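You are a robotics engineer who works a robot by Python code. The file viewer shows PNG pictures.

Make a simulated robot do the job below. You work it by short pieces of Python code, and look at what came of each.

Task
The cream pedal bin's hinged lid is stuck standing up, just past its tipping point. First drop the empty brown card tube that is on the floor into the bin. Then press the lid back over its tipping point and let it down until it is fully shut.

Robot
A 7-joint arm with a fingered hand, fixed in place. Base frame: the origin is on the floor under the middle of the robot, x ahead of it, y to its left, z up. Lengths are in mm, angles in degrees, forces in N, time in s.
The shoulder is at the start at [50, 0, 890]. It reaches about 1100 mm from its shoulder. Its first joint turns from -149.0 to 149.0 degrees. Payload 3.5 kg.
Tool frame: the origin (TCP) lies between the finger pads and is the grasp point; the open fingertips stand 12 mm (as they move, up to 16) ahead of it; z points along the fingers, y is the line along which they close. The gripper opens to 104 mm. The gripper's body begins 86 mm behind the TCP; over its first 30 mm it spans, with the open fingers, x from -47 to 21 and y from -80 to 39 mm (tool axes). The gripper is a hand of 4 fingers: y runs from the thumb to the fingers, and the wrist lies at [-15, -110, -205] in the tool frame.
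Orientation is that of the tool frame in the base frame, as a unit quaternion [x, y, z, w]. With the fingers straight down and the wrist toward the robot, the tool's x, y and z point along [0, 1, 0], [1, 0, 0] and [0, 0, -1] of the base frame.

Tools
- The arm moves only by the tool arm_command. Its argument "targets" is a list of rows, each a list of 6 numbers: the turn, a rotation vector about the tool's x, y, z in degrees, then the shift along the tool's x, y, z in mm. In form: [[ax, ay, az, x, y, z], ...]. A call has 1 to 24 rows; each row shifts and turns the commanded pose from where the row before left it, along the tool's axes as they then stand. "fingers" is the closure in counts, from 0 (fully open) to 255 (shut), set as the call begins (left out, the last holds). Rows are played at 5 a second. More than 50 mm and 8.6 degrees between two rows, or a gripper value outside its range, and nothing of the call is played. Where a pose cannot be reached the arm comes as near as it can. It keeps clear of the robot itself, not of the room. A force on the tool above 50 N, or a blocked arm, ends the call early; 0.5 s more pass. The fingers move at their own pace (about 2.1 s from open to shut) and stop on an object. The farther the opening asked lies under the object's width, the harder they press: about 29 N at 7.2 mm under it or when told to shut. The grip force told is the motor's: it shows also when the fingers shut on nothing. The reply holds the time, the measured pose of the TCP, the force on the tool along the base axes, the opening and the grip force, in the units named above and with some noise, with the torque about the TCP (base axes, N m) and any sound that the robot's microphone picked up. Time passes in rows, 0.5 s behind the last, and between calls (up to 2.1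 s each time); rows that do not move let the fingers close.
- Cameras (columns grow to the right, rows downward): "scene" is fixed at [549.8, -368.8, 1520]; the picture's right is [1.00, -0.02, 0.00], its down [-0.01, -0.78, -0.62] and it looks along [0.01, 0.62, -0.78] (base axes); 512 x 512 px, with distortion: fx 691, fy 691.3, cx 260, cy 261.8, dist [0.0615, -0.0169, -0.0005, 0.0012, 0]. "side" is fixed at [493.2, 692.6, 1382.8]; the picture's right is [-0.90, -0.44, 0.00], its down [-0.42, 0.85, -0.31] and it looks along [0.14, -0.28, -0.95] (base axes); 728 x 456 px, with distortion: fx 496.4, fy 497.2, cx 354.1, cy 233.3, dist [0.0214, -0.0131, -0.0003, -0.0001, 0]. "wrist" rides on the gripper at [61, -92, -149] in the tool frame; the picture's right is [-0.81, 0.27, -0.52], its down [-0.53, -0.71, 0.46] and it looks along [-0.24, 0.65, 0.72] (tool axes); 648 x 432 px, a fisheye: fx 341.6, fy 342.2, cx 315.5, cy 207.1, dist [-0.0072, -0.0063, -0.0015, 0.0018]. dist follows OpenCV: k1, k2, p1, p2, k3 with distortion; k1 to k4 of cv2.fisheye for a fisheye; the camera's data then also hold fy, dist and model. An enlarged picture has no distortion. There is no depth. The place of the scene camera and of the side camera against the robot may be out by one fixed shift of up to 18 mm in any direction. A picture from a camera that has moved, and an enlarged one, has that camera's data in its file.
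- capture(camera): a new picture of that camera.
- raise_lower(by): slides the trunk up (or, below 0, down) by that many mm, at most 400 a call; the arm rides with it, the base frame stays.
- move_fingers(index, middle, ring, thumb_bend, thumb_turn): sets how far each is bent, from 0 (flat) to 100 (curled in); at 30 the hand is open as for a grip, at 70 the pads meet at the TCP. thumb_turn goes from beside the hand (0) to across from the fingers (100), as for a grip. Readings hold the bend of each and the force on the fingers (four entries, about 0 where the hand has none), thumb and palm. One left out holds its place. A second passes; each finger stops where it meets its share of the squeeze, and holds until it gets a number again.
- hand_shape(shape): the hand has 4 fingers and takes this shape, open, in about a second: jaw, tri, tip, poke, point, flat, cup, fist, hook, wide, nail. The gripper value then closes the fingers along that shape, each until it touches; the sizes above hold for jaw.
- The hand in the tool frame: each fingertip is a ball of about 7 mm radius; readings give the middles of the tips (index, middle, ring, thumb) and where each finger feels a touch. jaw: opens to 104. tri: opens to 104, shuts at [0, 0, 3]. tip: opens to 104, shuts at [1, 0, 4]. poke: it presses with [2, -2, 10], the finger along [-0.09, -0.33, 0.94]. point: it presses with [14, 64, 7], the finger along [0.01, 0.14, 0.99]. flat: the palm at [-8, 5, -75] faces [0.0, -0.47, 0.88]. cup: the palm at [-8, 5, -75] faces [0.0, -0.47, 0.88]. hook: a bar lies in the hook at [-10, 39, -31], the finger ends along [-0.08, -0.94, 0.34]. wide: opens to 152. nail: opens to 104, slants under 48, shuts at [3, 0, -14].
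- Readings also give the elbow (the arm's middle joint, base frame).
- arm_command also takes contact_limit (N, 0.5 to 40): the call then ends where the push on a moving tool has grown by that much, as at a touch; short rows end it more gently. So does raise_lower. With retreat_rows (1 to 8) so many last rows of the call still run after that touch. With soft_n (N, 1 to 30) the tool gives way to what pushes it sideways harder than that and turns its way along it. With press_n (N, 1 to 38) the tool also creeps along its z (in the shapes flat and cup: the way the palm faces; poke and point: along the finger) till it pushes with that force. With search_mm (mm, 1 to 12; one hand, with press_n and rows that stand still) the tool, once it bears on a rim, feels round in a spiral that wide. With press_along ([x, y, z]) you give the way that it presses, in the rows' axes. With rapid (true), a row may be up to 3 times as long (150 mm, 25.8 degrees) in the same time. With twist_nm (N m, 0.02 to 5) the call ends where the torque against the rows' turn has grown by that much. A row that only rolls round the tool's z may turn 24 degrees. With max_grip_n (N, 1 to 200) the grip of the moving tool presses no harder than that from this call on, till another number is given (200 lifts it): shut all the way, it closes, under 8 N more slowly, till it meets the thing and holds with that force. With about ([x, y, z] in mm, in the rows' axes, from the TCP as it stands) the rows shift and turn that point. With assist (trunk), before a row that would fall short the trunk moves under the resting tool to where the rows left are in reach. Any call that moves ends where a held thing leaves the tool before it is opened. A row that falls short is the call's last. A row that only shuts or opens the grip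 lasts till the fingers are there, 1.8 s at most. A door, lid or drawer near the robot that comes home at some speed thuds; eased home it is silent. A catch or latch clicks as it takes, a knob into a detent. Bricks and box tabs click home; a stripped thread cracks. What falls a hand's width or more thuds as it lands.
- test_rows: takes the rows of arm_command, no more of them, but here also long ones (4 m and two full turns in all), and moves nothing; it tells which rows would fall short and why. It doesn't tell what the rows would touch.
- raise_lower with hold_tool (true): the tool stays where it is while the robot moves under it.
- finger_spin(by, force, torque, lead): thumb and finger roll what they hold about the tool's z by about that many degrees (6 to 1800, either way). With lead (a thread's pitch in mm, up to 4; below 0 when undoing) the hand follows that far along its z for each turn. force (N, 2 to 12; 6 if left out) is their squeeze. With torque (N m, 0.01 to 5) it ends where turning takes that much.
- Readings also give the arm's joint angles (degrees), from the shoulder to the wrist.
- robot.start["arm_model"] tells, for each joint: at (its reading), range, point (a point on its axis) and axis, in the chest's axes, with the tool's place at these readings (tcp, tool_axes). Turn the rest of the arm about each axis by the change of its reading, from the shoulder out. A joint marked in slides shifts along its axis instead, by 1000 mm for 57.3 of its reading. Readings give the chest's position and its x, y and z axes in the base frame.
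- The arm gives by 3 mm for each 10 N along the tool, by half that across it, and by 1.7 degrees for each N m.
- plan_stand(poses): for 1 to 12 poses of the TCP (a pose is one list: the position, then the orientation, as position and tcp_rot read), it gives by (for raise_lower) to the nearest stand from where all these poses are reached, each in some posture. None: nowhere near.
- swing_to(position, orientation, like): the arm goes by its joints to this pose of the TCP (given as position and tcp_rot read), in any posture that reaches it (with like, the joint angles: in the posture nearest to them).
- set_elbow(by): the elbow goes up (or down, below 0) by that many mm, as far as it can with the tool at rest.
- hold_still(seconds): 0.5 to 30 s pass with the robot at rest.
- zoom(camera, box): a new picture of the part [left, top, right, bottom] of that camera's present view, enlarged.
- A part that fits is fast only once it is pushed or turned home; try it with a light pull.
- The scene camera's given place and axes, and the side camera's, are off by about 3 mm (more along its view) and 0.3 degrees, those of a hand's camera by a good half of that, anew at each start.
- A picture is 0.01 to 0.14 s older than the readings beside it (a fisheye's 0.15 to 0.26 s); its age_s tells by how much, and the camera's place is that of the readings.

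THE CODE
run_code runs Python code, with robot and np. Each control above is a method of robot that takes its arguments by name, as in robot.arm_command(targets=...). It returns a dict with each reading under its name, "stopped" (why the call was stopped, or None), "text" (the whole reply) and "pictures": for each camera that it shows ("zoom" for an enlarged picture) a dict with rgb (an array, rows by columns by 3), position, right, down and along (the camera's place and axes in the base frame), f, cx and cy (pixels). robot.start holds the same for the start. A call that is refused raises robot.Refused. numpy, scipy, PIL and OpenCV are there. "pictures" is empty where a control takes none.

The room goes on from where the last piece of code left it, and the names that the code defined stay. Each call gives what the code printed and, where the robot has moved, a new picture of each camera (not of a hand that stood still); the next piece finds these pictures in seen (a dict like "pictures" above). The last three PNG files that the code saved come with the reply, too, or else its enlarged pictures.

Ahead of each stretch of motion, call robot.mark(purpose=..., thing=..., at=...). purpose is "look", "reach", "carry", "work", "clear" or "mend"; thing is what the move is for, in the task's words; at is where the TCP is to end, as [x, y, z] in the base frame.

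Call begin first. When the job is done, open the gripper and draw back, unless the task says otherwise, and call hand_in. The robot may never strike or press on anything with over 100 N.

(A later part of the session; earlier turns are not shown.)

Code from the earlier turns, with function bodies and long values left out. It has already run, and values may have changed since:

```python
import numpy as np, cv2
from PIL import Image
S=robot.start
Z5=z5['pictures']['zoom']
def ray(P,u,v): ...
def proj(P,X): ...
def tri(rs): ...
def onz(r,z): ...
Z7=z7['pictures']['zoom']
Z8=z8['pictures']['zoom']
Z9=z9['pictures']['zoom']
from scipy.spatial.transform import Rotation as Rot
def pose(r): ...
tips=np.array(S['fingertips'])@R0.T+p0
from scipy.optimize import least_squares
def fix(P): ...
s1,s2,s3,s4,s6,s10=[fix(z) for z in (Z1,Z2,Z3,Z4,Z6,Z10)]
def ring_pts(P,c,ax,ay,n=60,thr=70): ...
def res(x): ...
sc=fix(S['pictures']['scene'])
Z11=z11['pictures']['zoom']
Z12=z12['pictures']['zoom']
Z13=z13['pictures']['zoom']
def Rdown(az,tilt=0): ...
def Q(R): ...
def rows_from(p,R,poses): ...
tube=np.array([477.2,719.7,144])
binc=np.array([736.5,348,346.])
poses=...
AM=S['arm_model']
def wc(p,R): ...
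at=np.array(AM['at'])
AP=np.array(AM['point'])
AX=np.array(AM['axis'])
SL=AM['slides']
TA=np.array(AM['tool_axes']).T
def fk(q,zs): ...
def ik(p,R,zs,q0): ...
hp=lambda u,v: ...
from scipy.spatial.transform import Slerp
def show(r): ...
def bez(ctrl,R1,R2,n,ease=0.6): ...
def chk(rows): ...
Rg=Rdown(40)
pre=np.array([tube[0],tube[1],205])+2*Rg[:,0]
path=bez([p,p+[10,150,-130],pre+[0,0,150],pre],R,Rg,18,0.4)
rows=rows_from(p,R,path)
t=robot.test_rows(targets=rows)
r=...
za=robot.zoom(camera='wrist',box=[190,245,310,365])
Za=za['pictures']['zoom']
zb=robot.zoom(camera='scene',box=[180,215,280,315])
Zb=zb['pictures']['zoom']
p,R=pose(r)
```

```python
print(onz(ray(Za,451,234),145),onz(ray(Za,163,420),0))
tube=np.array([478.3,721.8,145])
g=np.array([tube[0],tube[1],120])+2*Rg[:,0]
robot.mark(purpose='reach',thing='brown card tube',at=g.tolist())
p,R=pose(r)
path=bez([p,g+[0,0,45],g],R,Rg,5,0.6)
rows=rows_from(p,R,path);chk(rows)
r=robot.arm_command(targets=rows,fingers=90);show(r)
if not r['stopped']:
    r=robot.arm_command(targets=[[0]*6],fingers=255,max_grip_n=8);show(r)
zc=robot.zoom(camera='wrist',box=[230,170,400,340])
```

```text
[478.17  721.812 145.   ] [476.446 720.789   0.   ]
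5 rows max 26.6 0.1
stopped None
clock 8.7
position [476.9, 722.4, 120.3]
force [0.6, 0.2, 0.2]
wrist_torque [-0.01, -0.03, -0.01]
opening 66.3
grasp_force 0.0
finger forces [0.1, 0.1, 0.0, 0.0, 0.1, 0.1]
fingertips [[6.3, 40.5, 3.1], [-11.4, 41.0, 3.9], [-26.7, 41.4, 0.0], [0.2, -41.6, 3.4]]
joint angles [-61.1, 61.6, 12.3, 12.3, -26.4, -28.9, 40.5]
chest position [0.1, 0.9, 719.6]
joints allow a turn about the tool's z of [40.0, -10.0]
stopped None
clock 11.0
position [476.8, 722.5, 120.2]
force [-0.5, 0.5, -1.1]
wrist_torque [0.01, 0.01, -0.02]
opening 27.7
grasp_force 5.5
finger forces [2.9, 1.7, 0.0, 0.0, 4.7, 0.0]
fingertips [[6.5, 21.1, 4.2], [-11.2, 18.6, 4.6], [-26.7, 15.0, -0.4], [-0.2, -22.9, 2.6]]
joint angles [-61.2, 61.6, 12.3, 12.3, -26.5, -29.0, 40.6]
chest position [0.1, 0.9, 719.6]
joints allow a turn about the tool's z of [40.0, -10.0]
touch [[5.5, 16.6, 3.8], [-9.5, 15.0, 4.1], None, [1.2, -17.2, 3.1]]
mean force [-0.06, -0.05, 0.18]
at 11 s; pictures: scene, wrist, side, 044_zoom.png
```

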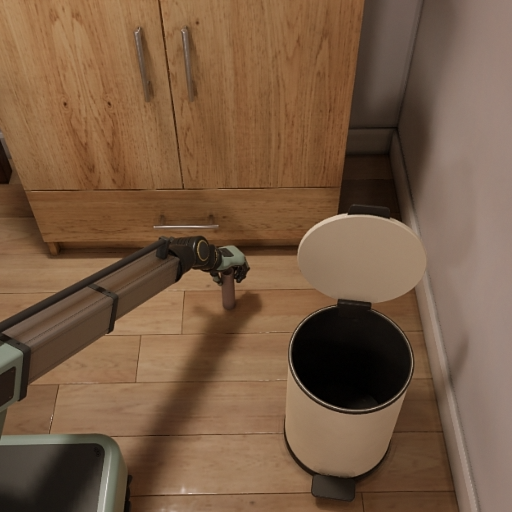

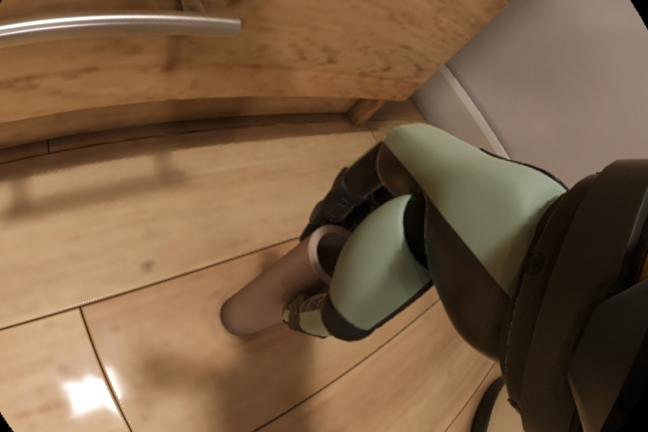

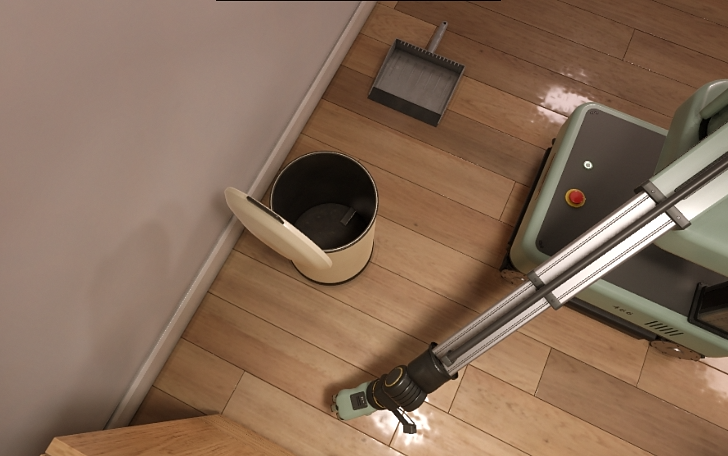

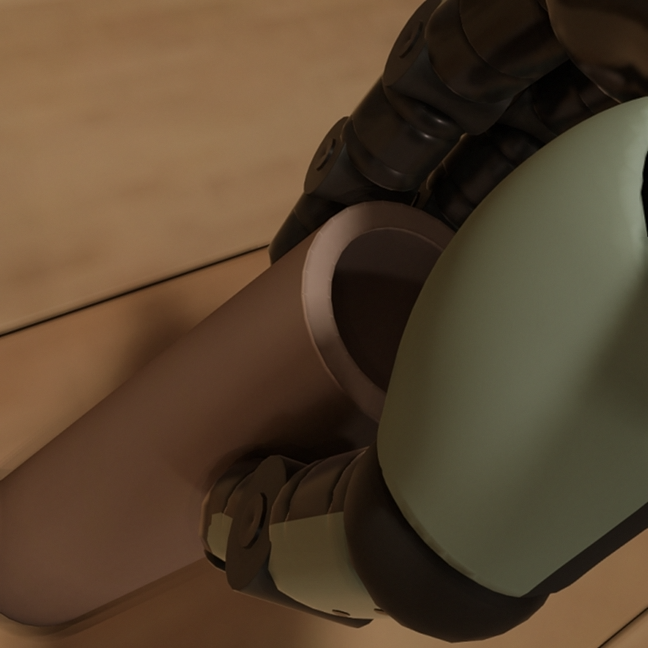

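```python
from scipy.interpolate import PchipInterpolator, make_interp_spline, BSpline
def bsp(ctrl,R1,R2,n,ramp=3,k=3):
    ctrl=np.array(ctrl,float);m=len(ctrl);k=min(k,m-1)
    kn=np.r_[[0]*k,np.linspace(0,1,m-k+1),[1]*k]
    P=BSpline(kn,ctrl,k)(np.linspace(0,1,800));s=np.r_[0,np.cumsum(np.linalg.norm(np.diff(P,axis=0),axis=1))];s/=s[-1]
    w=np.minimum(1,np.minimum(np.arange(1,n+1),np.arange(n,0,-1))/ramp);u=np.cumsum(w)/w.sum()
    sl=Slerp([0,1],Rot.from_matrix([R1,R2]))
    return [(np.array([np.interp(x,s,P[:,j]) for j in range(3)]),sl(min(max(x,0),1)).as_matrix()) for x in u]
n_=np.array([0.15,0.9887,0]);ax_=np.array([0.9887,-0.15,0]);H=np.array([755,468,353.])
th=np.linspace(0,2*np.pi,90)
ul=np.cos(np.radians(6))*np.array([0,0,1.])+np.sin(np.radians(6))*n_
lidpts=np.vstack([H+125*ul+rr*(np.outer(np.cos(th),ax_)+np.outer(np.sin(th),ul)) for rr in (125,90,50)])
rimpts=binc+125*np.c_[np.cos(th),np.sin(th),0*th]
p,R=pose(r);Rb=Rdown(60)
drop=np.array([735,343,325.])
path=bsp([p,p+[0,-5,120],[500,560,430],[570,390,535],[735,343,545],[735,343,440],drop],R,Rb,24,2.5)
rows=rows_from(p,R,path);chk(rows)
handpts=np.array([[x,y,z] for x in(-47,24) for y,z in((30,10),(55,-40),(40,-100),(-80,-100),(-35,10))]+[[85,-92,-149],[61,-70,-149]])
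for pp,RR in path:
    tb=pp+np.outer(np.linspace(-25,120,8),RR[:,2]);hd=pp+handpts@RR.T
    d=lambda A,B:np.linalg.norm(A[:,None]-B[None],axis=2).min().round()
    print(pp.round(),'tube-rim',d(tb,rimpts)-18,'tube-lid',d(tb,lidpts)-18,'hand-lid',d(hd,lidpts),'hand-rim',d(hd,rimpts))
print(robot.test_rows(targets=rows)['text'])
```

```text
24 rows max 39.6 0.9
[477. 721. 136.] tube-rim 360.0 tube-lid 362.0 hand-lid 303.0 hand-rim 303.0
[477. 717. 167.] tube-rim 342.0 tube-lid 341.0 hand-lid 284.0 hand-rim 289.0
[479. 706. 206.] tube-rim 319.0 tube-lid 312.0 hand-lid 259.0 hand-rim 271.0
[481. 691. 242.] tube-rim 295.0 tube-lid 282.0 hand-lid 232.0 hand-rim 255.0
[484. 673. 277.] tube-rim 271.0 tube-lid 252.0 hand-lid 205.0 hand-rim 241.0
[488. 651. 310.] tube-rim 249.0 tube-lid 222.0 hand-lid 177.0 hand-rim 223.0
[493. 627. 341.] tube-rim 227.0 tube-lid 192.0 hand-lid 149.0 hand-rim 197.0
[499. 601. 370.] tube-rim 204.0 tube-lid 163.0 hand-lid 122.0 hand-rim 175.0
[505. 573. 398.] tube-rim 180.0 tube-lid 136.0 hand-lid 97.0 hand-rim 157.0
[513. 545. 424.] tube-rim 154.0 tube-lid 112.0 hand-lid 74.0 hand-rim 145.0
[523. 515. 449.] tube-rim 128.0 tube-lid 94.0 hand-lid 47.0 hand-rim 137.0
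[535. 485. 472.] tube-rim 101.0 tube-lid 82.0 hand-lid 32.0 hand-rim 136.0
[550. 455. 493.] tube-rim 76.0 tube-lid 76.0 hand-lid 42.0 hand-rim 143.0
[571. 426. 510.] tube-rim 55.0 tube-lid 77.0 hand-lid 65.0 hand-rim 155.0
[597. 401. 524.] tube-rim 45.0 tube-lid 85.0 hand-lid 64.0 hand-rim 168.0
[630. 380. 533.] tube-rim 50.0 tube-lid 94.0 hand-lid 70.0 hand-rim 177.0
[666. 364. 534.] tube-rim 68.0 tube-lid 105.0 hand-lid 80.0 hand-rim 178.0
[702. 352. 522.] tube-rim 88.0 tube-lid 109.0 hand-lid 84.0 hand-rim 173.0
[724. 346. 490.] tube-rim 97.0 tube-lid 108.0 hand-lid 84.0 hand-rim 150.0
[732. 344. 452.] tube-rim 101.0 tube-lid 108.0 hand-lid 91.0 hand-rim 115.0
[734. 343. 412.] tube-rim 102.0 tube-lid 109.0 hand-lid 78.0 hand-rim 84.0
[735. 343. 373.] tube-rim 102.0 tube-lid 109.0 hand-lid 74.0 hand-rim 65.0
[735. 343. 341.] tube-rim 102.0 tube-lid 109.0 hand-lid 71.0 hand-rim 64.0
[735. 343. 325.] tube-rim 102.0 tube-lid 109.0 hand-lid 68.0 hand-rim 59.0
every row is in reach
fingertips at the last pose, as now bent (base frame): [[741.0, 364.0, 320.0], [754.0, 354.0, 320.0], [766.0, 342.0, 324.0], [724.0, 323.0, 321.0]]
at 11 s; pictures: scene, wrist, side
```

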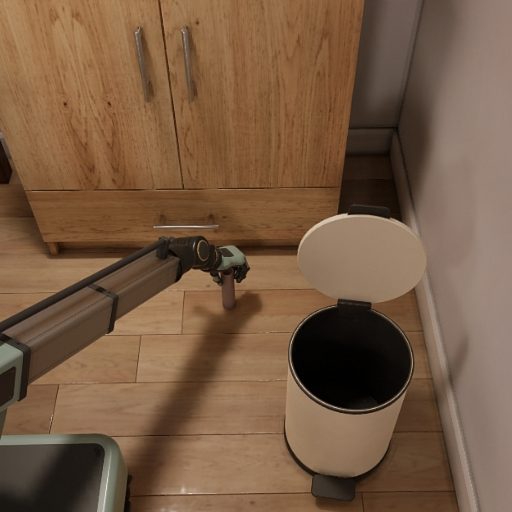

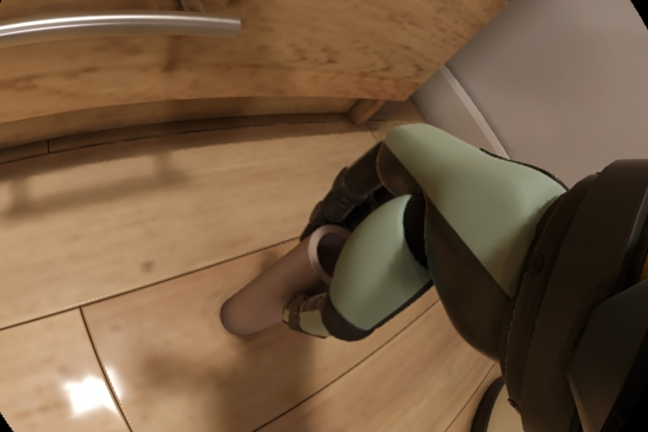

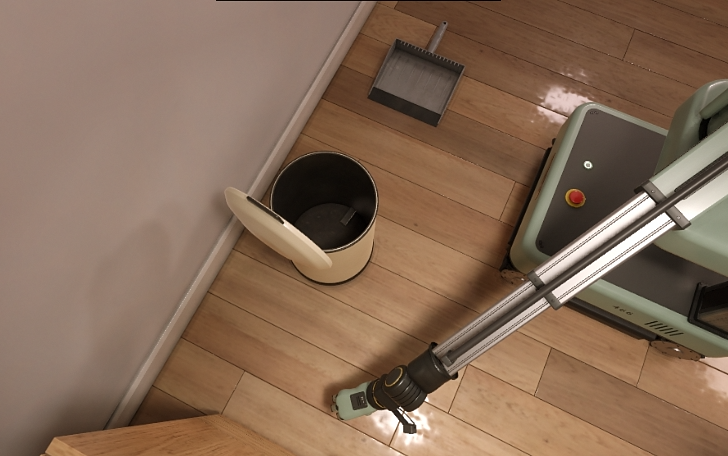

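```python
path=bsp([p,p+[0,-5,120],[470,540,430],[545,365,540],[735,343,550],[735,343,440],drop],R,Rb,24,2.5)
rows=rows_from(p,R,path);chk(rows)
m=np.array([[d(pp+np.outer(np.linspace(-25,120,8),RR[:,2]),rimpts)-18,d(pp+handpts@RR.T,lidpts)] for pp,RR in path]).min(0);print(m)
t=robot.test_rows(targets=rows)['text'];print(t)
if 'every row is in reach' in t and m.min()>40:
    robot.mark(purpose='carry',thing='brown card tube into the pedal bin',at=drop.tolist())
    r=robot.arm_command(targets=rows);show(r)
```

```text
24 rows max 41.0 0.9
[54. 64.]
every row is in reach
fingertips at the last pose, as now bent (base frame): [[740.0, 364.0, 320.0], [754.0, 354.0, 320.0], [766.0, 342.0, 324.0], [723.0, 323.0, 321.0]]
stopped None
clock 16.3
position [735.9, 344.0, 325.0]
force [0.1, -0.3, -0.4]
wrist_torque [-0.01, 0.01, 0.01]
opening 27.1
grasp_force 8.6
finger forces [4.7, 2.4, 0.1, 0.0, 6.9, 0.0]
fingertips [[5.7, 19.8, 4.0], [-12.1, 18.9, 3.8], [-27.3, 13.9, -0.6], [-0.2, -22.9, 2.6]]
joint angles [-20.5, 74.6, 9.0, 9.0, 30.5, -48.9, -54.3]
chest position [0.4, 0.5, 719.6]
joints allow a turn about the tool's z of [170.0, -90.0]
touch [[5.5, 14.9, 3.7], [-8.6, 13.2, 4.5], None, [1.3, -16.9, 3.2]]
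at 16 s; pictures: scene, wrist, side
```

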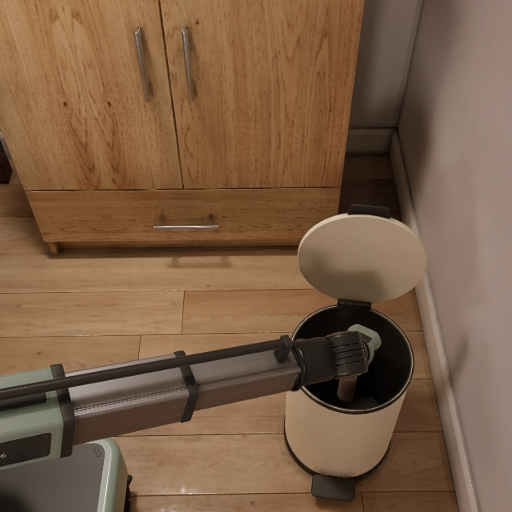

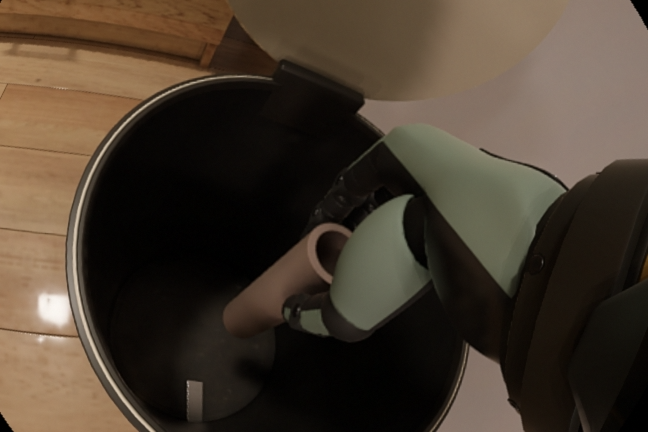

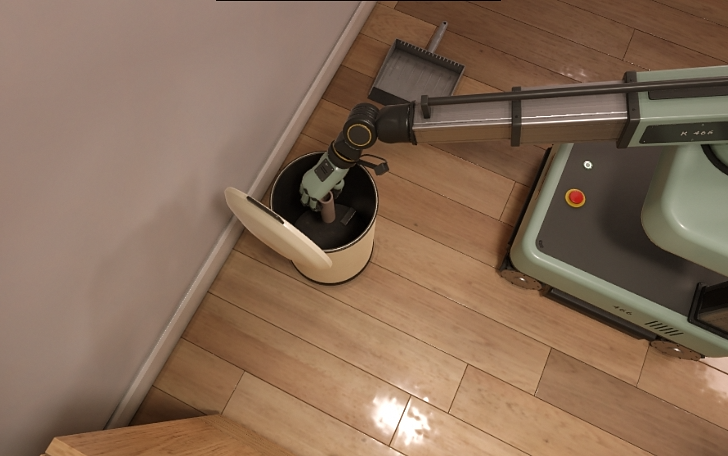

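```python
robot.mark(purpose='clear',thing='brown card tube',at=drop.tolist())
r=robot.arm_command(targets=[[0]*6],fingers=110);print(r['text'])
Wb=robot.capture(camera='wrist')['pictures']['wrist']
zd=robot.zoom(camera='wrist',box=[225,20,405,140]);Zd=zd['pictures']['zoom']
ze=robot.zoom(camera='side',box=[260,140,400,290]);Ze=ze['pictures']['zoom']
```

```text
clock: 17.9
position: [736.0, 344.2, 325.4]
tcp_rot: [0.261, 0.965, -0.001, -0.002]
force: [0.6, 0.0, -0.1]
mean force: [0.13, -0.1, -0.13]
wrist_torque: [0.0, -0.01, -0.01]
opening: 58.5
grasp_force: 0.0
shape: jaw
bend: [48.0, 47.0, 47.0, 47.0, 100.0]
finger forces: [0.1, 0.1, 0.0, 0.1, 0.0, 0.0]
fingertips: [[5.9, 35.9, 3.3], [-9.8, 36.6, 4.0], [-26.9, 37.7, -0.1], [0.0, -37.2, 3.3]]
joint angles: [-20.5, 74.6, 9.0, 9.0, 30.5, -48.9, -54.2]
elbow: [606.4, 207.1, 558.3]
joints allow a turn about the tool's z of: [170.0, -90.0]
trunk travel left (down, up): [-205.0, 505.0]
chest position: [0.4, 0.5, 719.6]
chest axes: [[1.0, 0.0, 0.0002], [0.0, 1.0, -0.0008], [-0.0002, 0.0008, 1.0]]
heard: thud
at 18 s; pictures: scene, wrist, side, 053_zoom.png, 054_zoom.png
```

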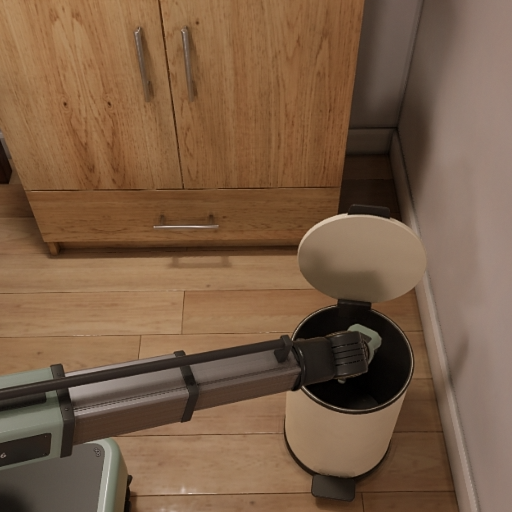

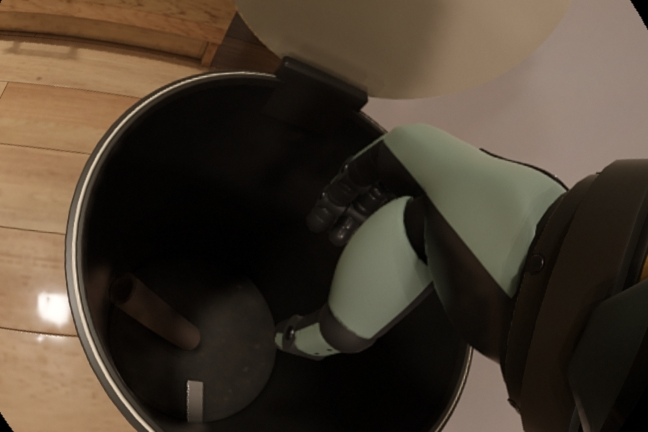

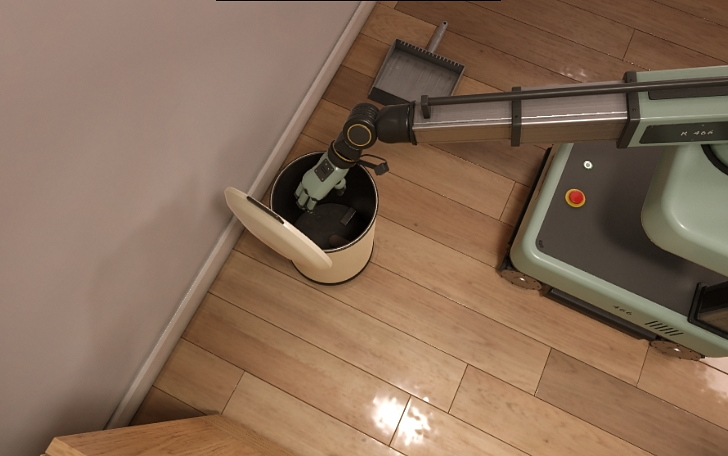

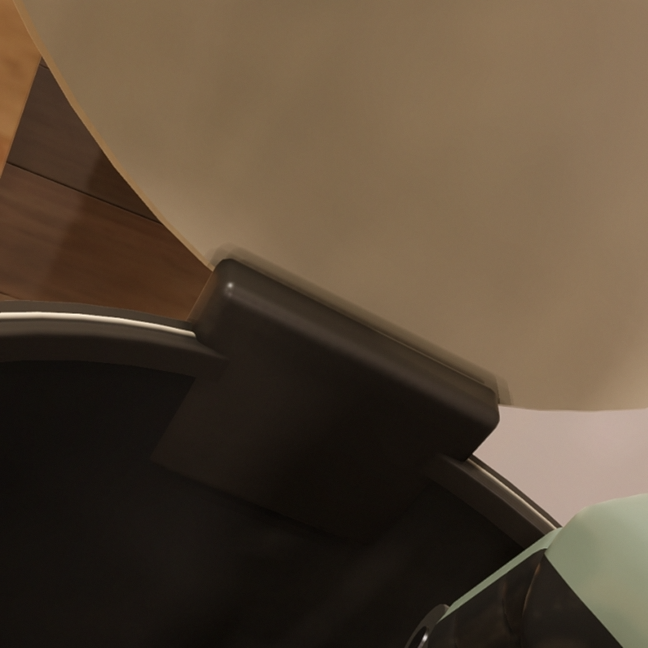

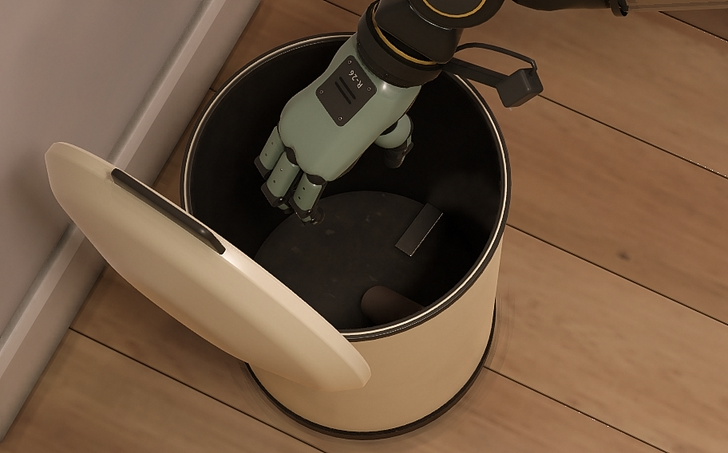

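```python
p,R=pose(r);azl=np.degrees(np.arctan2(n_[1],n_[0]));print(azl)
Rl=Rdown(azl,4)
tabtop=np.array([758.7,496.2,617])
pre=tabtop+[0,0,35]+6*Rl[:,0]
path=bsp([p,p+[0,0,130],[738,365,600],[745,430,675],pre],R,Rl,13,2.5)
rows=rows_from(p,R,path);chk(rows)
tabpts=np.array([tabtop+s*ax_-h*ul for s in np.linspace(-35,35,8) for h in (0,10,20)])
hp2=np.array([[x,y,z] for x in(-35,-10,14) for y,z in((45,8),(60,-40),(40,-100),(-80,-100),(-45,10))])
for pp,RR in path: print(pp.round(),d(pp+hp2@RR.T,np.vstack([lidpts,tabpts])))
t=robot.test_rows(targets=rows)['text'];print(t)
if 'every row is in reach' in t:
    robot.mark(purpose='reach',thing="the bin's lid",at=pre.tolist())
    r=robot.arm_command(targets=rows,fingers=150);show(r)
```

```text
81.37319378946071
13 rows max 36.9 1.9
[736. 344. 340.] 68.0
[736. 345. 370.] 71.0
[736. 346. 407.] 73.0
[736. 348. 443.] 82.0
[737. 352. 480.] 75.0
[737. 357. 517.] 75.0
[738. 366. 552.] 70.0
[739. 378. 587.] 62.0
[741. 395. 620.] 56.0
[744. 420. 647.] 40.0
[748. 454. 659.] 37.0
[751. 483. 656.] 46.0
[753. 497. 652.] 49.0
every row is in reach
fingertips at the last pose, as now bent (base frame): [[751.0, 532.0, 650.0], [768.0, 530.0, 650.0], [784.0, 528.0, 654.0], [746.0, 458.0, 645.0]]
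stopped None
clock 21.1
position [750.8, 496.8, 652.3]
force [-0.2, -0.4, 0.4]
wrist_torque [-0.01, 0.01, -0.01]
opening 42.7
grasp_force 0.0
finger forces [0.0, 0.0, 0.1, 0.0, 0.0, 0.1]
fingertips [[4.9, 29.0, 3.3], [-10.8, 28.0, 4.6], [-27.9, 30.3, -0.2], [0.5, -30.4, 3.3]]
joint angles [-28.0, 99.3, 11.5, 11.5, 33.1, -74.8, -55.2]
chest position [0.4, 0.6, 719.6]
joints allow a turn about the tool's z of [140.0, -30.0]
at 21 s; pictures: scene, wrist, side
```

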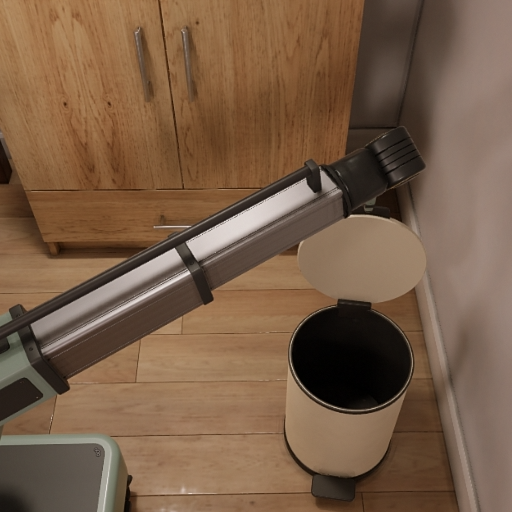

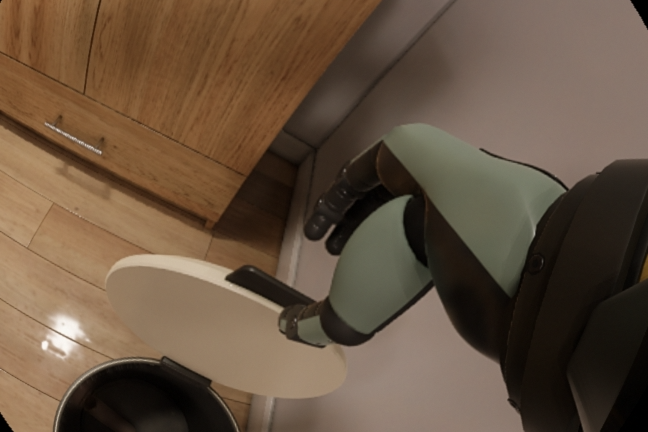

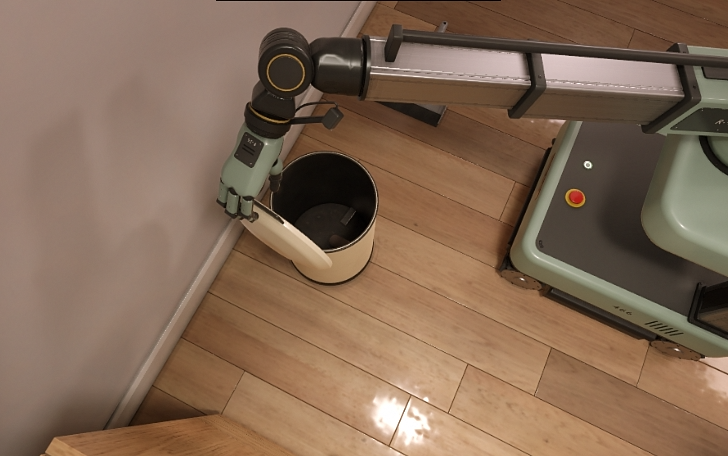

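```python
Wc=seen['wrist']
Zf=robot.zoom(camera='wrist',box=[200,235,330,350])['pictures']['zoom']
Zg=robot.zoom(camera='wrist',box=[90,220,370,425])['pictures']['zoom']
Zh=robot.zoom(camera='side',box=[205,160,315,250])['pictures']['zoom']
print(proj(Zf,[[726.6,501.2,616.8],[790.9,491.1,617.2]]))
print(proj(Zg,[[721.3,471.5,355.2],[788.5,461.3,356.7]]))
p,R=pose(r);print(proj(fix(Zh),np.array(r['fingertips'])@R.T+p))
```

```text
[[258.658 204.485]
 [658.143 430.262]]
[[241.909 353.866]
 [339.087 394.986]]
[[335.7   297.506]
 [299.696 270.173]
 [250.638 240.645]
 [441.045 153.627]]
at 21 s; pictures: 059_zoom.png, 060_zoom.png, 061_zoom.png
```

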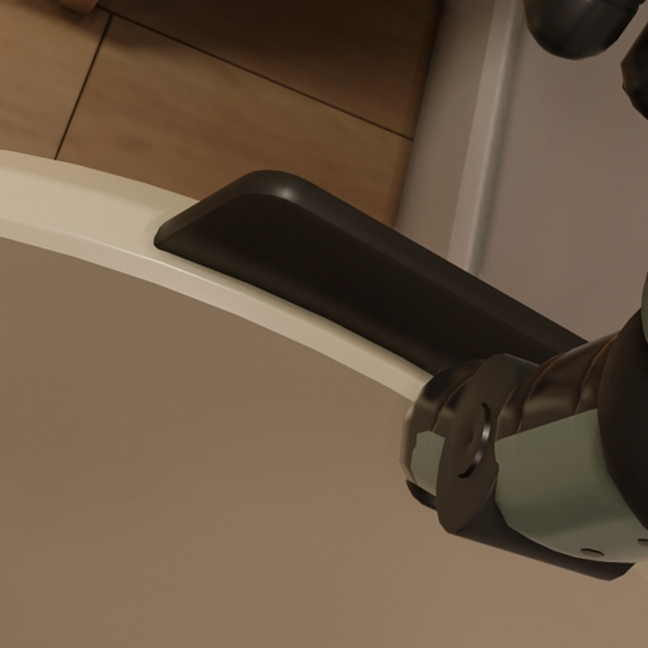

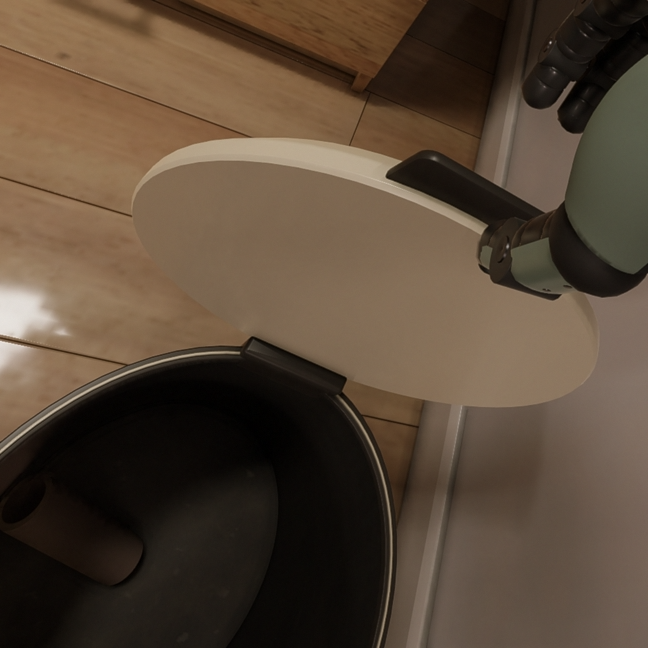

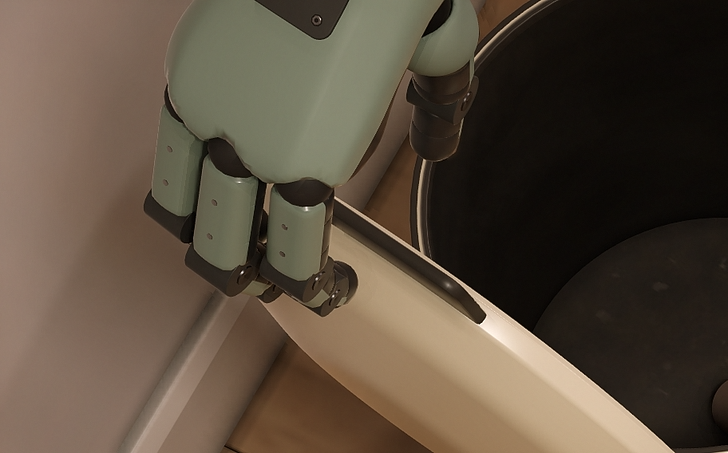

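```python
from scipy.ndimage import map_coordinates, gaussian_filter
s13=fix(Z13);s11=fix(Z11)
def lidframe(az,lean):
    a=np.radians(az);n=np.array([np.cos(a),np.sin(a),0]);e=np.array([n[1],-n[0],0]);l=np.radians(lean)
    u=np.cos(l)*np.array([0,0,1.])+np.sin(l)*n;w=np.cos(l)*n-np.sin(l)*np.array([0,0,1.])
    return e,u,w
thh=np.linspace(0,2*np.pi,1441)
def circ(x):
    e,u,w=lidframe(x[3],x[4]);return x[:3]+x[5]*(np.outer(np.cos(thh),e)+np.outer(np.sin(thh),u))
def pd(uv,q):
    i=np.argmin(np.linalg.norm(uv[:-1]-q,axis=1));t=uv[i+1]-uv[i];t/=np.linalg.norm(t);return t[0]*(q-uv[i])[1]-t[1]*(q-uv[i])[0]
L={'g':(Zg,[(132,212),(215,160),(300,169),(400,197),(470,228),(160,270),(200,310),(240,334),(380,389),(490,407),(560,398)]),
   's':(s3,[(81,195),(110,132),(180,88),(262,76),(350,97),(420,148),(445,205),(120,272),(180,307),(330,316),(410,279)]),
   'w':(Z12,[(240,375),(350,245),(440,163),(500,138),(511,160),(470,263),(400,375),(335,455),(190,585)]),
   'b':(Zd,[(20,0),(100,140),(205,262),(560,410),(640,409)])}
def res(x):
    C=circ(x);out=[]
    for P,ps in L.values():
        uv=proj(P,C);sc_=np.linalg.norm(x[:3]-P['position'])/P['f']
        out+=[pd(uv,np.array(q,float))*sc_ for q in ps]
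    return out
fl=least_squares(res,[757,480,476,81.4,6,124],loss='soft_l1');print(fl.x,np.round(fl.fun,1))
# rim: bright ring
def ring_auto(P,x,w=6):
    g=gaussian_filter(P['rgb'].astype(float).mean(2),0.7);out=[]
    for t in np.linspace(0,2*np.pi,72,endpoint=False):
        rr=x[3]+np.linspace(-w,w,49);X=np.c_[x[0]+rr*np.cos(t),x[1]+rr*np.sin(t),0*rr+x[2]];uv=proj(P,X)
        if uv.min()<2 or uv[:,0].max()>g.shape[1]-3 or uv[:,1].max()>g.shape[0]-3: continue
        v=map_coordinates(g,[uv[:,1],uv[:,0]],order=1);s=v[8:-8]-np.maximum(v[:-16],v[16:]);i=np.argmax(s)
        if s[i]>25: out.append(uv[i+8])
    return out
views=[s6,s4,Z5,Zg,Wb];xr=np.array([736.5,347.8,345.7,120.9])
for it in range(2):
    PP=[ring_auto(P,xr,7) for P in views];RS=[[ray(P,*q) for q in ps] for P,ps in zip(views,PP)]
    fr=least_squares(lambda x:[np.hypot(*(onz(rr,x[2])[:2]-x[:2]))-x[3] for rs in RS for rr in rs],xr,loss='soft_l1');xr=fr.x
    print(xr,[len(a) for a in PP],np.std(fr.fun))
print('tab base L front',tri([ray(Zf,158,247),ray(s13,187,98),ray(Z12,353,230)]))
print('tab base R front',tri([ray(s13,354,115),ray(Z12,468,135)]))
print('tab top L',tri([ray(Zf,270,183),ray(s13,208,59),ray(Z12,376,171),ray(s11,356,181)]))
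print('tab top R',tri([ray(s13,346,71),ray(Z12,471,97),ray(s11,226,95)]))
print('hinge L',tri([ray(Zd,229,287),ray(Zg,250,345),ray(s13,152,435),ray(Z12,246,556)]))
print('hinge R',tri([ray(Zd,492,415),ray(Zg,345,381),ray(s13,278,447),ray(Z12,331,475)]))
```

```text
[757.17  482.01  471.916  80.1     4.304 123.086] [-0.6  1.6  1.2  2.7  4.  -1.2  0.3 -1.3 -5.  -6.  -4.9  0.5 -2.6 -1.4 -0.  -0.9 -0.2  2.8  1.5  1.   0.3  2.4 -3.  -3.1 -2.  -0.5  0.7  0.9  3.
  3.4  4.1 -0.2  0.   0.1 -1.1 -1.1]
[737.057 348.806 345.248 120.769] [65, 57, 64, 22, 28] 1.6528082045161099
[737.021 348.809 345.289 120.764] [65, 57, 65, 24, 27] 1.705392237966064
tab base L front (array([720.427, 499.536, 592.693]), [2.6, 0.5, 2.6])
tab base R front (array([797.006, 485.971, 592.599]), [1.3, 1.3])
tab top L (array([726.801, 500.516, 618.711]), [2.8, 1.5, 2.4, 2.2])
tab top R (array([790.326, 490.53 , 616.987]), [1.8, 2.6, 1.8])
hinge L (array([723.246, 473.785, 355.282]), [1.0, 3.4, 0.5, 3.7])
hinge R (array([788.865, 463.967, 356.081]), [1.0, 5.7, 0.9, 5.8])
at 21 s; pictures: none, as the robot has not moved
```

```python
az=81.2;n_=np.array([np.cos(np.radians(az)),np.sin(np.radians(az)),0]);ax_=np.array([n_[1],-n_[0],0]);Zv=np.array([0,0,1.])
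binc=np.array([737,348.8,345.3]);H=binc+124.7*n_;H[2]=348
def LP(phi,rad,w,s=0):
    f=np.radians(phi);return H+rad*(-np.cos(f)*n_+np.sin(f)*Zv)+w*(np.sin(f)*n_+np.cos(f)*Zv)+s*ax_
def overlay(P,phi,name,sc=2):
    im=cv2.resize(P['rgb'],None,fx=sc,fy=sc,interpolation=cv2.INTER_CUBIC).copy()
    def pl(X,c):
        uv=((proj(P,np.array(X))+0.5)*sc-0.5).round().astype(np.int32);cv2.polylines(im,[uv],False,c,1,cv2.LINE_AA)
    t=np.linspace(0,2*np.pi,180)
    for w,c in((0,(0,255,0)),(14,(0,128,255))):
        pl([LP(phi,124.7+123.5*np.cos(a),w,123.5*np.sin(a)) for a in t],c)
    for w,c in((2,(255,0,0)),(8,(255,255,0))):
        pl([LP(phi,a,w,s) for a,s in((242,-39),(272,-34),(272,34),(242,39))],c)
    Image.fromarray(im).save(name)
overlay(Zf,94.3,'o1.png',1);overlay(s11,94.3,'o2.png',1);overlay(Z12,94.3,'o3.png',1)
```

```text
at 21 s; pictures: o1.png, o2.png, o3.png
```

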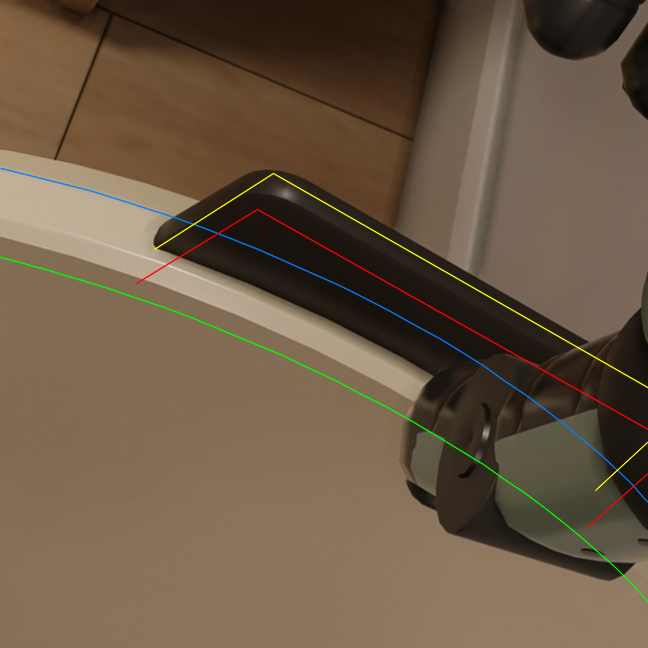

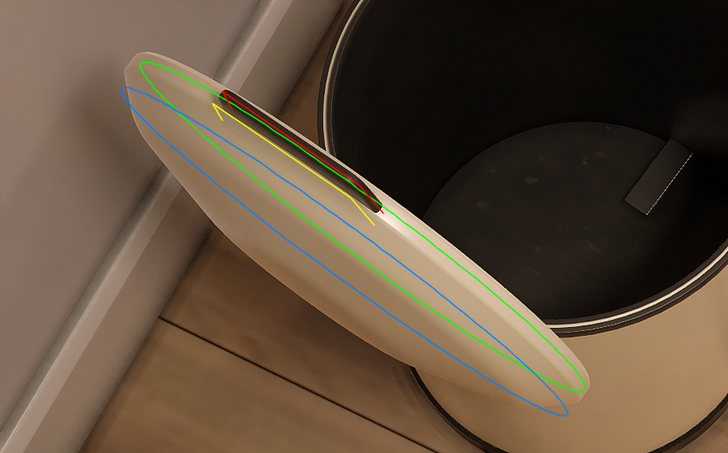

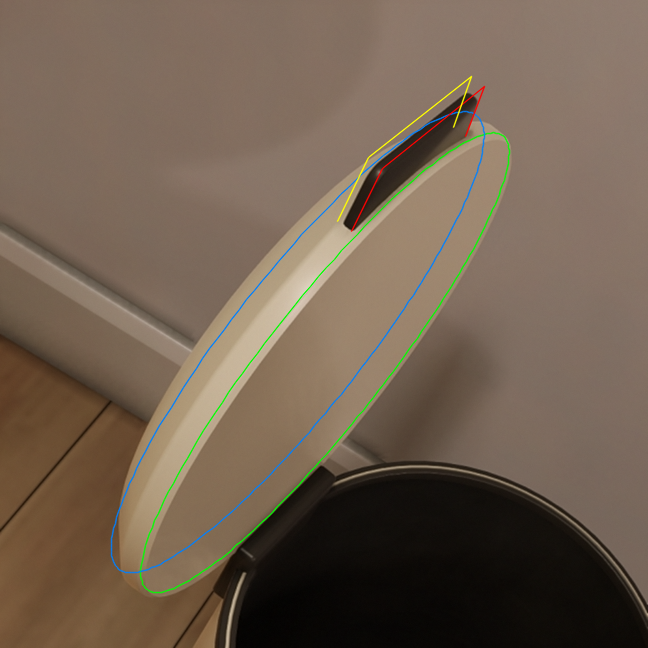

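```python
def cam_adj(P,dv):
    M=np.array([P['right'],P['down'],P['along']]).T;U,_,Vt=np.linalg.svd(M);M=U@Vt
    M2=M@Rot.from_rotvec(np.radians(dv[3:6])).as_matrix();Q_=dict(P)
    Q_['position']=np.array(P['position'])+M@dv[:3];Q_['right'],Q_['down'],Q_['along']=M2.T;return Q_
# name:(picture, camera, wrist view index)
V={'s1':(s1,0,-1),'s3':(s3,0,-1),'s6':(s6,0,-1),'s10':(s10,0,-1),'s13':(s13,0,-1),'s7':(fix(Z7),0,-1),'sb':(fix(Zb),0,-1),
   's2':(s2,1,-1),'s4':(s4,1,-1),'s11':(s11,1,-1),'s8':(fix(Z8),1,-1),'sh':(fix(Zh),1,-1),
   'Z5':(Z5,2,0),'Z9':(Z9,2,0),'Z12':(Z12,2,0),'Za':(Za,2,1),'Wb':(Wb,2,2),'Zd':(Zd,2,2),'Zf':(Zf,2,3),'Zg':(Zg,2,3)}
PT={'tubetop':[('s1',236.5,135.5),('s2',360,211),('Z9',345.5,266),('Za',451,234)],
    'fA':[('s10',124.5,158.5),('s2',558,429),('Z9',117,481)],'fB':[('s10',110.5,379),('s2',682,141),('Z9',367,576)],
    'knot':[('s1',116,229),('s2',412,395),('Z9',197,363)],
    'tabBL':[('Zf',158,247),('s13',187,98),('Z12',353,230),('s11',383,206),('sh',487,317)],
    'tabTL':[('Zf',268,183),('s13',208,59),('Z12',376,170),('s11',354,181),('sh',455,289)],
    'tabTR':[('s13',346,71),('Z12',471,97),('s11',226,95)],
    'hL':[('Zd',229,287),('Zg',250,345),('s13',152,435),('Z12',246,556)],
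    'hR':[('Zd',492,415),('Zg',345,381),('s13',278,447),('Z12',331,475)]}
pr,Rr=pose(r);tipsnow=np.array(r['fingertips'])@Rr.T+pr
KN=[(tips[3],'s7',82,326),(tips[3],'s8',530,397),(tips[0],'s8',149,251),(tips[2],'s7',425,372),(tipsnow[0],'sh',338,287),(tipsnow[3],'sh',435,138)]
names=list(PT);X0=[tri([ray(V[v][0],u,w) for v,u,w in PT[k]])[0] for k in names]
ringv=['s6','s4','Z5','Zg','Wb'];PP=[ring_auto(V[v][0],xr,7)[::3] for v in ringv]
Lk={'Zg':L['g'][1],'s3':L['s'][1],'Z12':L['w'][1],'Zd':L['b'][1]}
def unpack(x):
    sh=x[:3];cams=x[3:21].reshape(3,6);wv=x[21:45].reshape(4,6);out={}
    for k,(P,c,i) in V.items():
        Q_=cam_adj(P,cams[c]+(wv[i] if i>=0 else 0))
        if c<2: Q_['position']=Q_['position']+sh
        out[k]=Q_
    return out,x[45:49],x[49:55],x[55:].reshape(-1,3)
def mm(P,X,u,v): return (proj(P,X)[0]-[u,v])*np.linalg.norm(X-P['position'])/P['f']
def res(x):
    C,rim,lid,X=unpack(x);o=list(x[:3]/5)+list(x[3:15]/np.tile([2,2,3,.2,.2,.2],2))+list(x[15:21]/[1.2,1.2,1.8,.13,.13,.13])+list(x[21:45]/np.tile([.5,.5,.5,.15,.15,.15],4))
    for k,Xk in zip(names,X):
        for v,u,w in PT[k]: o+=list(mm(C[v],Xk,u,w)/(1.5 if k[0]=='h' else 0.8))
        if k in('fA','fB','knot'): o.append(Xk[2]/0.3)
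    for Xk,v,u,w in KN: o+=list(mm(C[v],Xk,u,w)/2)
    for v,ps in zip(ringv,PP): o+=[(np.hypot(*(onz(ray(C[v],*q),rim[2])[:2]-rim[:2]))-rim[3])/1.0 for q in ps]
    Cc=circ(lid)
    for v,ps in Lk.items():
        uv=proj(C[v],Cc);s_=np.linalg.norm(lid[:3]-C[v]['position'])/C[v]['f'];o+=[pd(uv,np.array(q,float))*s_/1.5 for q in ps]
    return np.array(o)
x0=np.r_[np.zeros(45),xr,fl.x,np.ravel(X0)]
fb=least_squares(res,x0,loss='soft_l1',max_nfev=25)
C,rim,lid,X=unpack(fb.x);print(fb.cost,len(fb.fun));print(fb.x[:3],fb.x[3:21].reshape(3,6),fb.x[21:45].reshape(4,6),sep='\n');print('rim',rim,'lid',lid)
for k,Xk in zip(names,X):print(k,Xk)
```

```text
23.52803582070546 244
[ 1.633  3.717 -5.454]
[[ 0.275 -0.548  0.74   0.076 -0.095 -0.022]
 [-0.015  0.233  2.298  0.039  0.118  0.089]
 [ 0.137 -0.473 -2.57   0.012 -0.045  0.03 ]]
[[ 0.065 -0.086 -0.009  0.143 -0.028  0.039]
 [ 0.004  0.02  -0.005 -0.008  0.001 -0.001]
 [-0.011 -0.112  0.     0.053 -0.009  0.013]
 [-0.034  0.095 -0.104 -0.265 -0.021 -0.01 ]]
rim [735.897 351.074 347.356 119.933] lid [756.369 481.598 474.072  81.001   4.62  122.644]
tubetop [477.242 721.716 145.777]
fA [353.843 768.764  -0.003]
fB [354.416 629.504  -0.042]
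knot [419.24  785.941   0.016]
tabBL [719.567 500.112 593.621]
tabTL [726.714 502.618 617.852]
tabTR [789.114 493.05  617.764]
hL [722.35  473.762 357.556]
hR [788.294 464.998 357.746]
at 21 s; pictures: none, as the robot has not moved
```

```python
az=81.2;binc=np.array([735.9,351.1,347.4]);H=np.array([755.2,472.9,351.])
def handpose(phi,rad,w,delta,s=-6,ty=-20):
    # the thumb's tip (tool [0,ty,3]) at the lid coordinates rad,w
    R=Rdown(az,90-phi+delta);return LP(phi,rad,w,s)-R@np.array([0,ty,3.]),R
g,Rg2=handpose(94.6,253,3.4-19.5,8.6);print(g)
p,R=pose(r)
path=bez([p,g+[0,0,20],g],R,Rg2,5,0.6);rows=rows_from(p,R,path);chk(rows)
robot.mark(purpose='reach',thing="the bin's lid",at=g.tolist())
r=robot.arm_command(targets=rows,fingers=194,contact_limit=3);show(r)
def tipslid(r,phi):
    p,R=pose(r);T=np.array(r['fingertips'])@R.T+p-H;f=np.radians(phi)
    return np.c_[T@(-np.cos(f)*n_+np.sin(f)*Zv),T@(np.sin(f)*n_+np.cos(f)*Zv),T@ax_]
print(tipslid(r,94.6))
Zi=robot.zoom(camera='wrist',box=[240,180,380,330])['pictures']['zoom']
Zj=robot.zoom(camera='side',box=[205,160,315,250])['pictures']['zoom']
```

```text
[752.94  497.52  608.864]
5 rows max 13.6 0.0
stopped None
clock 23.3
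position [753.7, 496.5, 607.9]
force [-0.2, 0.6, -1.0]
wrist_torque [0.02, 0.02, 0.06]
opening 25.0
grasp_force 0.0
finger forces [0.0, 0.0, 0.0, 0.0, 0.0, 0.0]
fingertips [[6.2, 19.7, 3.7], [-10.8, 19.0, 3.8], [-26.6, 20.3, 0.0], [-0.2, -21.1, 3.4]]
joint angles [-27.9, 96.1, 11.4, 11.4, 33.7, -72.2, -57.1]
chest position [0.4, 0.6, 719.6]
joints allow a turn about the tool's z of [150.0, -40.0]
[[257.184  22.436 -11.325]
 [256.964  21.785   5.676]
 [260.897  22.534  21.479]
 [251.442 -17.95   -4.868]]
at 23 s; pictures: scene, wrist, side, 063_zoom.png, 064_zoom.png
```

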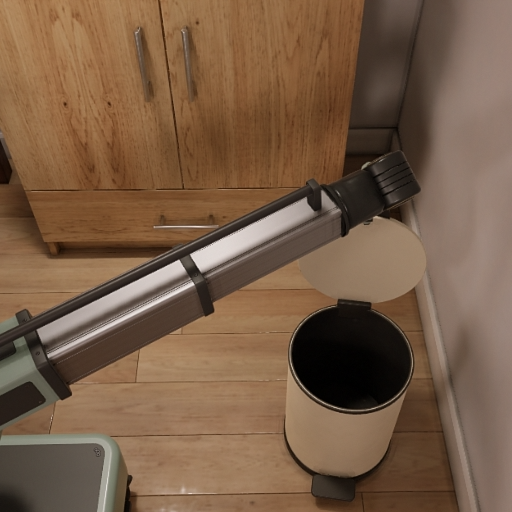

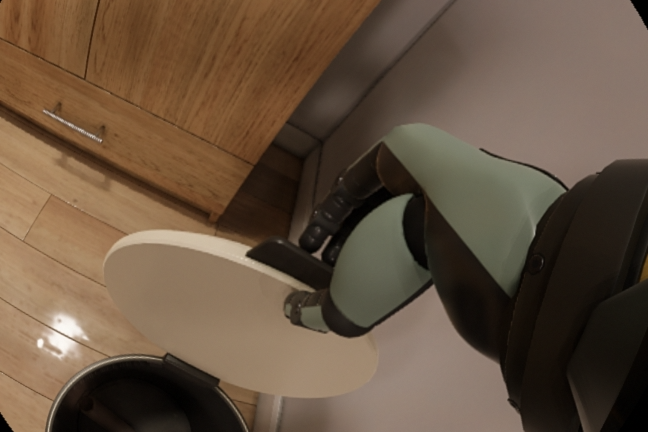

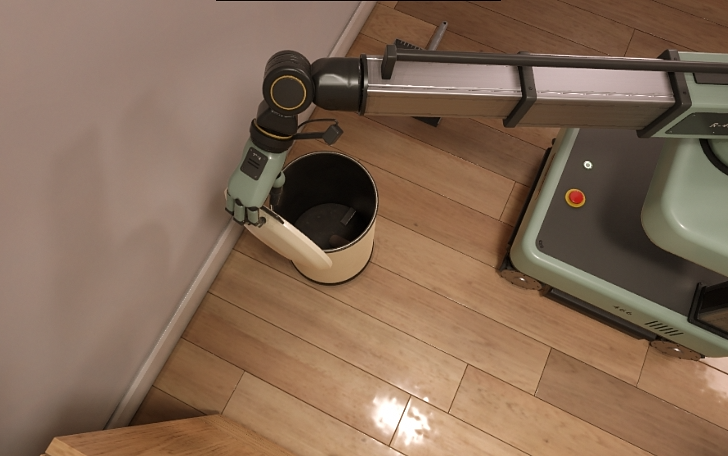

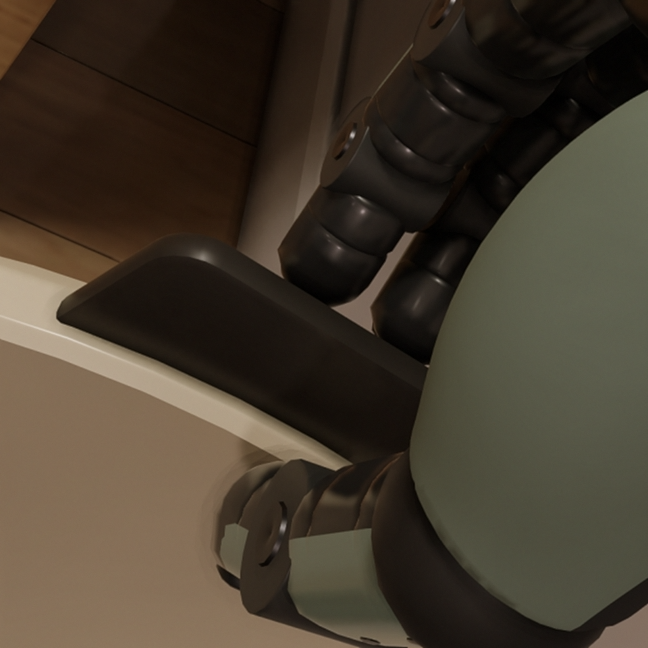

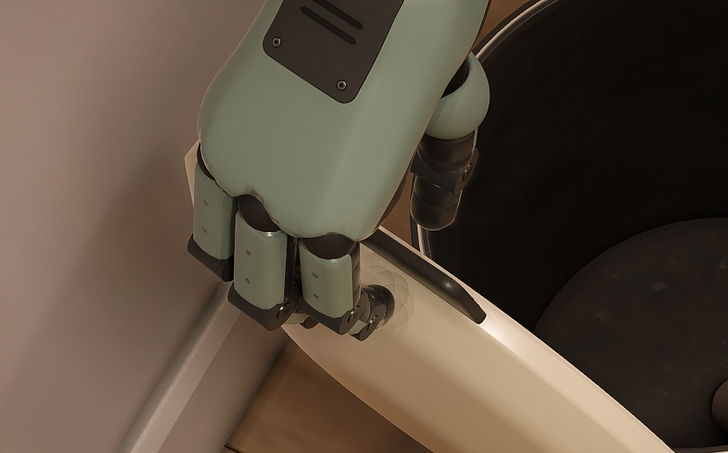

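```python
def arcpose(phi):
    k=phi/92.3
    return handpose(phi,259-6*k,-6,-15+21.3*k,ty=-21)
p,R=pose(r)
phis=[90.5,88,85,82,79,76,73,70.5,69]
path=[arcpose(f) for f in phis];rows=rows_from(p,R,path);chk(rows);print(np.array(rows))
t=robot.test_rows(targets=rows)['text'];print(t)
robot.mark(purpose='work',thing="press the bin's lid over its tipping point",at=path[-1][0].tolist())
r=robot.arm_command(targets=rows,contact_limit=5);show(r)
print(tipslid(r,69))
Zi=robot.zoom(camera='wrist',box=[240,180,380,330])['pictures']['zoom']
```

```text
9 rows max 13.5 2.3
[[ -1.483  -0.074   0.078   0.918  -6.159  -1.639]
 [ -1.923   0.     -0.     -0.    -11.131  -1.497]
 [ -2.308  -0.      0.      0.    -13.382  -1.605]
 [ -2.308   0.     -0.     -0.    -13.4    -1.446]
 [ -2.308  -0.      0.      0.    -13.417  -1.286]
 [ -2.308  -0.      0.     -0.    -13.431  -1.126]
 [ -2.308  -0.      0.      0.    -13.444  -0.965]
 [ -1.923   0.     -0.     -0.    -11.21   -0.719]
 [ -1.154  -0.      0.     -0.     -6.727  -0.423]]
every row is in reach
fingertips at the last pose, as now bent (base frame): [[734.0, 416.0, 600.0], [751.0, 413.0, 600.0], [767.0, 410.0, 604.0], [735.0, 378.0, 585.0]]
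stopped None
clock 28.0
position [737.9, 396.1, 596.8]
force [0.5, 0.1, 0.6]
wrist_torque [0.02, 0.01, -0.03]
opening 25.0
grasp_force 0.1
finger forces [0.0, 0.1, 0.0, 0.0, 0.0, 0.0]
fingertips [[6.2, 19.7, 3.7], [-10.8, 19.0, 3.8], [-26.6, 20.3, 0.0], [-0.2, -21.1, 3.4]]
joint angles [-17.7, 92.1, 8.9, 8.9, 55.7, -68.7, -74.0]
chest position [0.4, 0.4, 719.6]
joints allow a turn about the tool's z of [200.0, -90.0]
[[254.284  34.509 -11.601]
 [254.207  33.863   5.402]
 [258.064  35.139  21.19 ]
 [253.82   -6.27   -5.075]]
at 28 s; pictures: scene, wrist, side, 068_zoom.png
```

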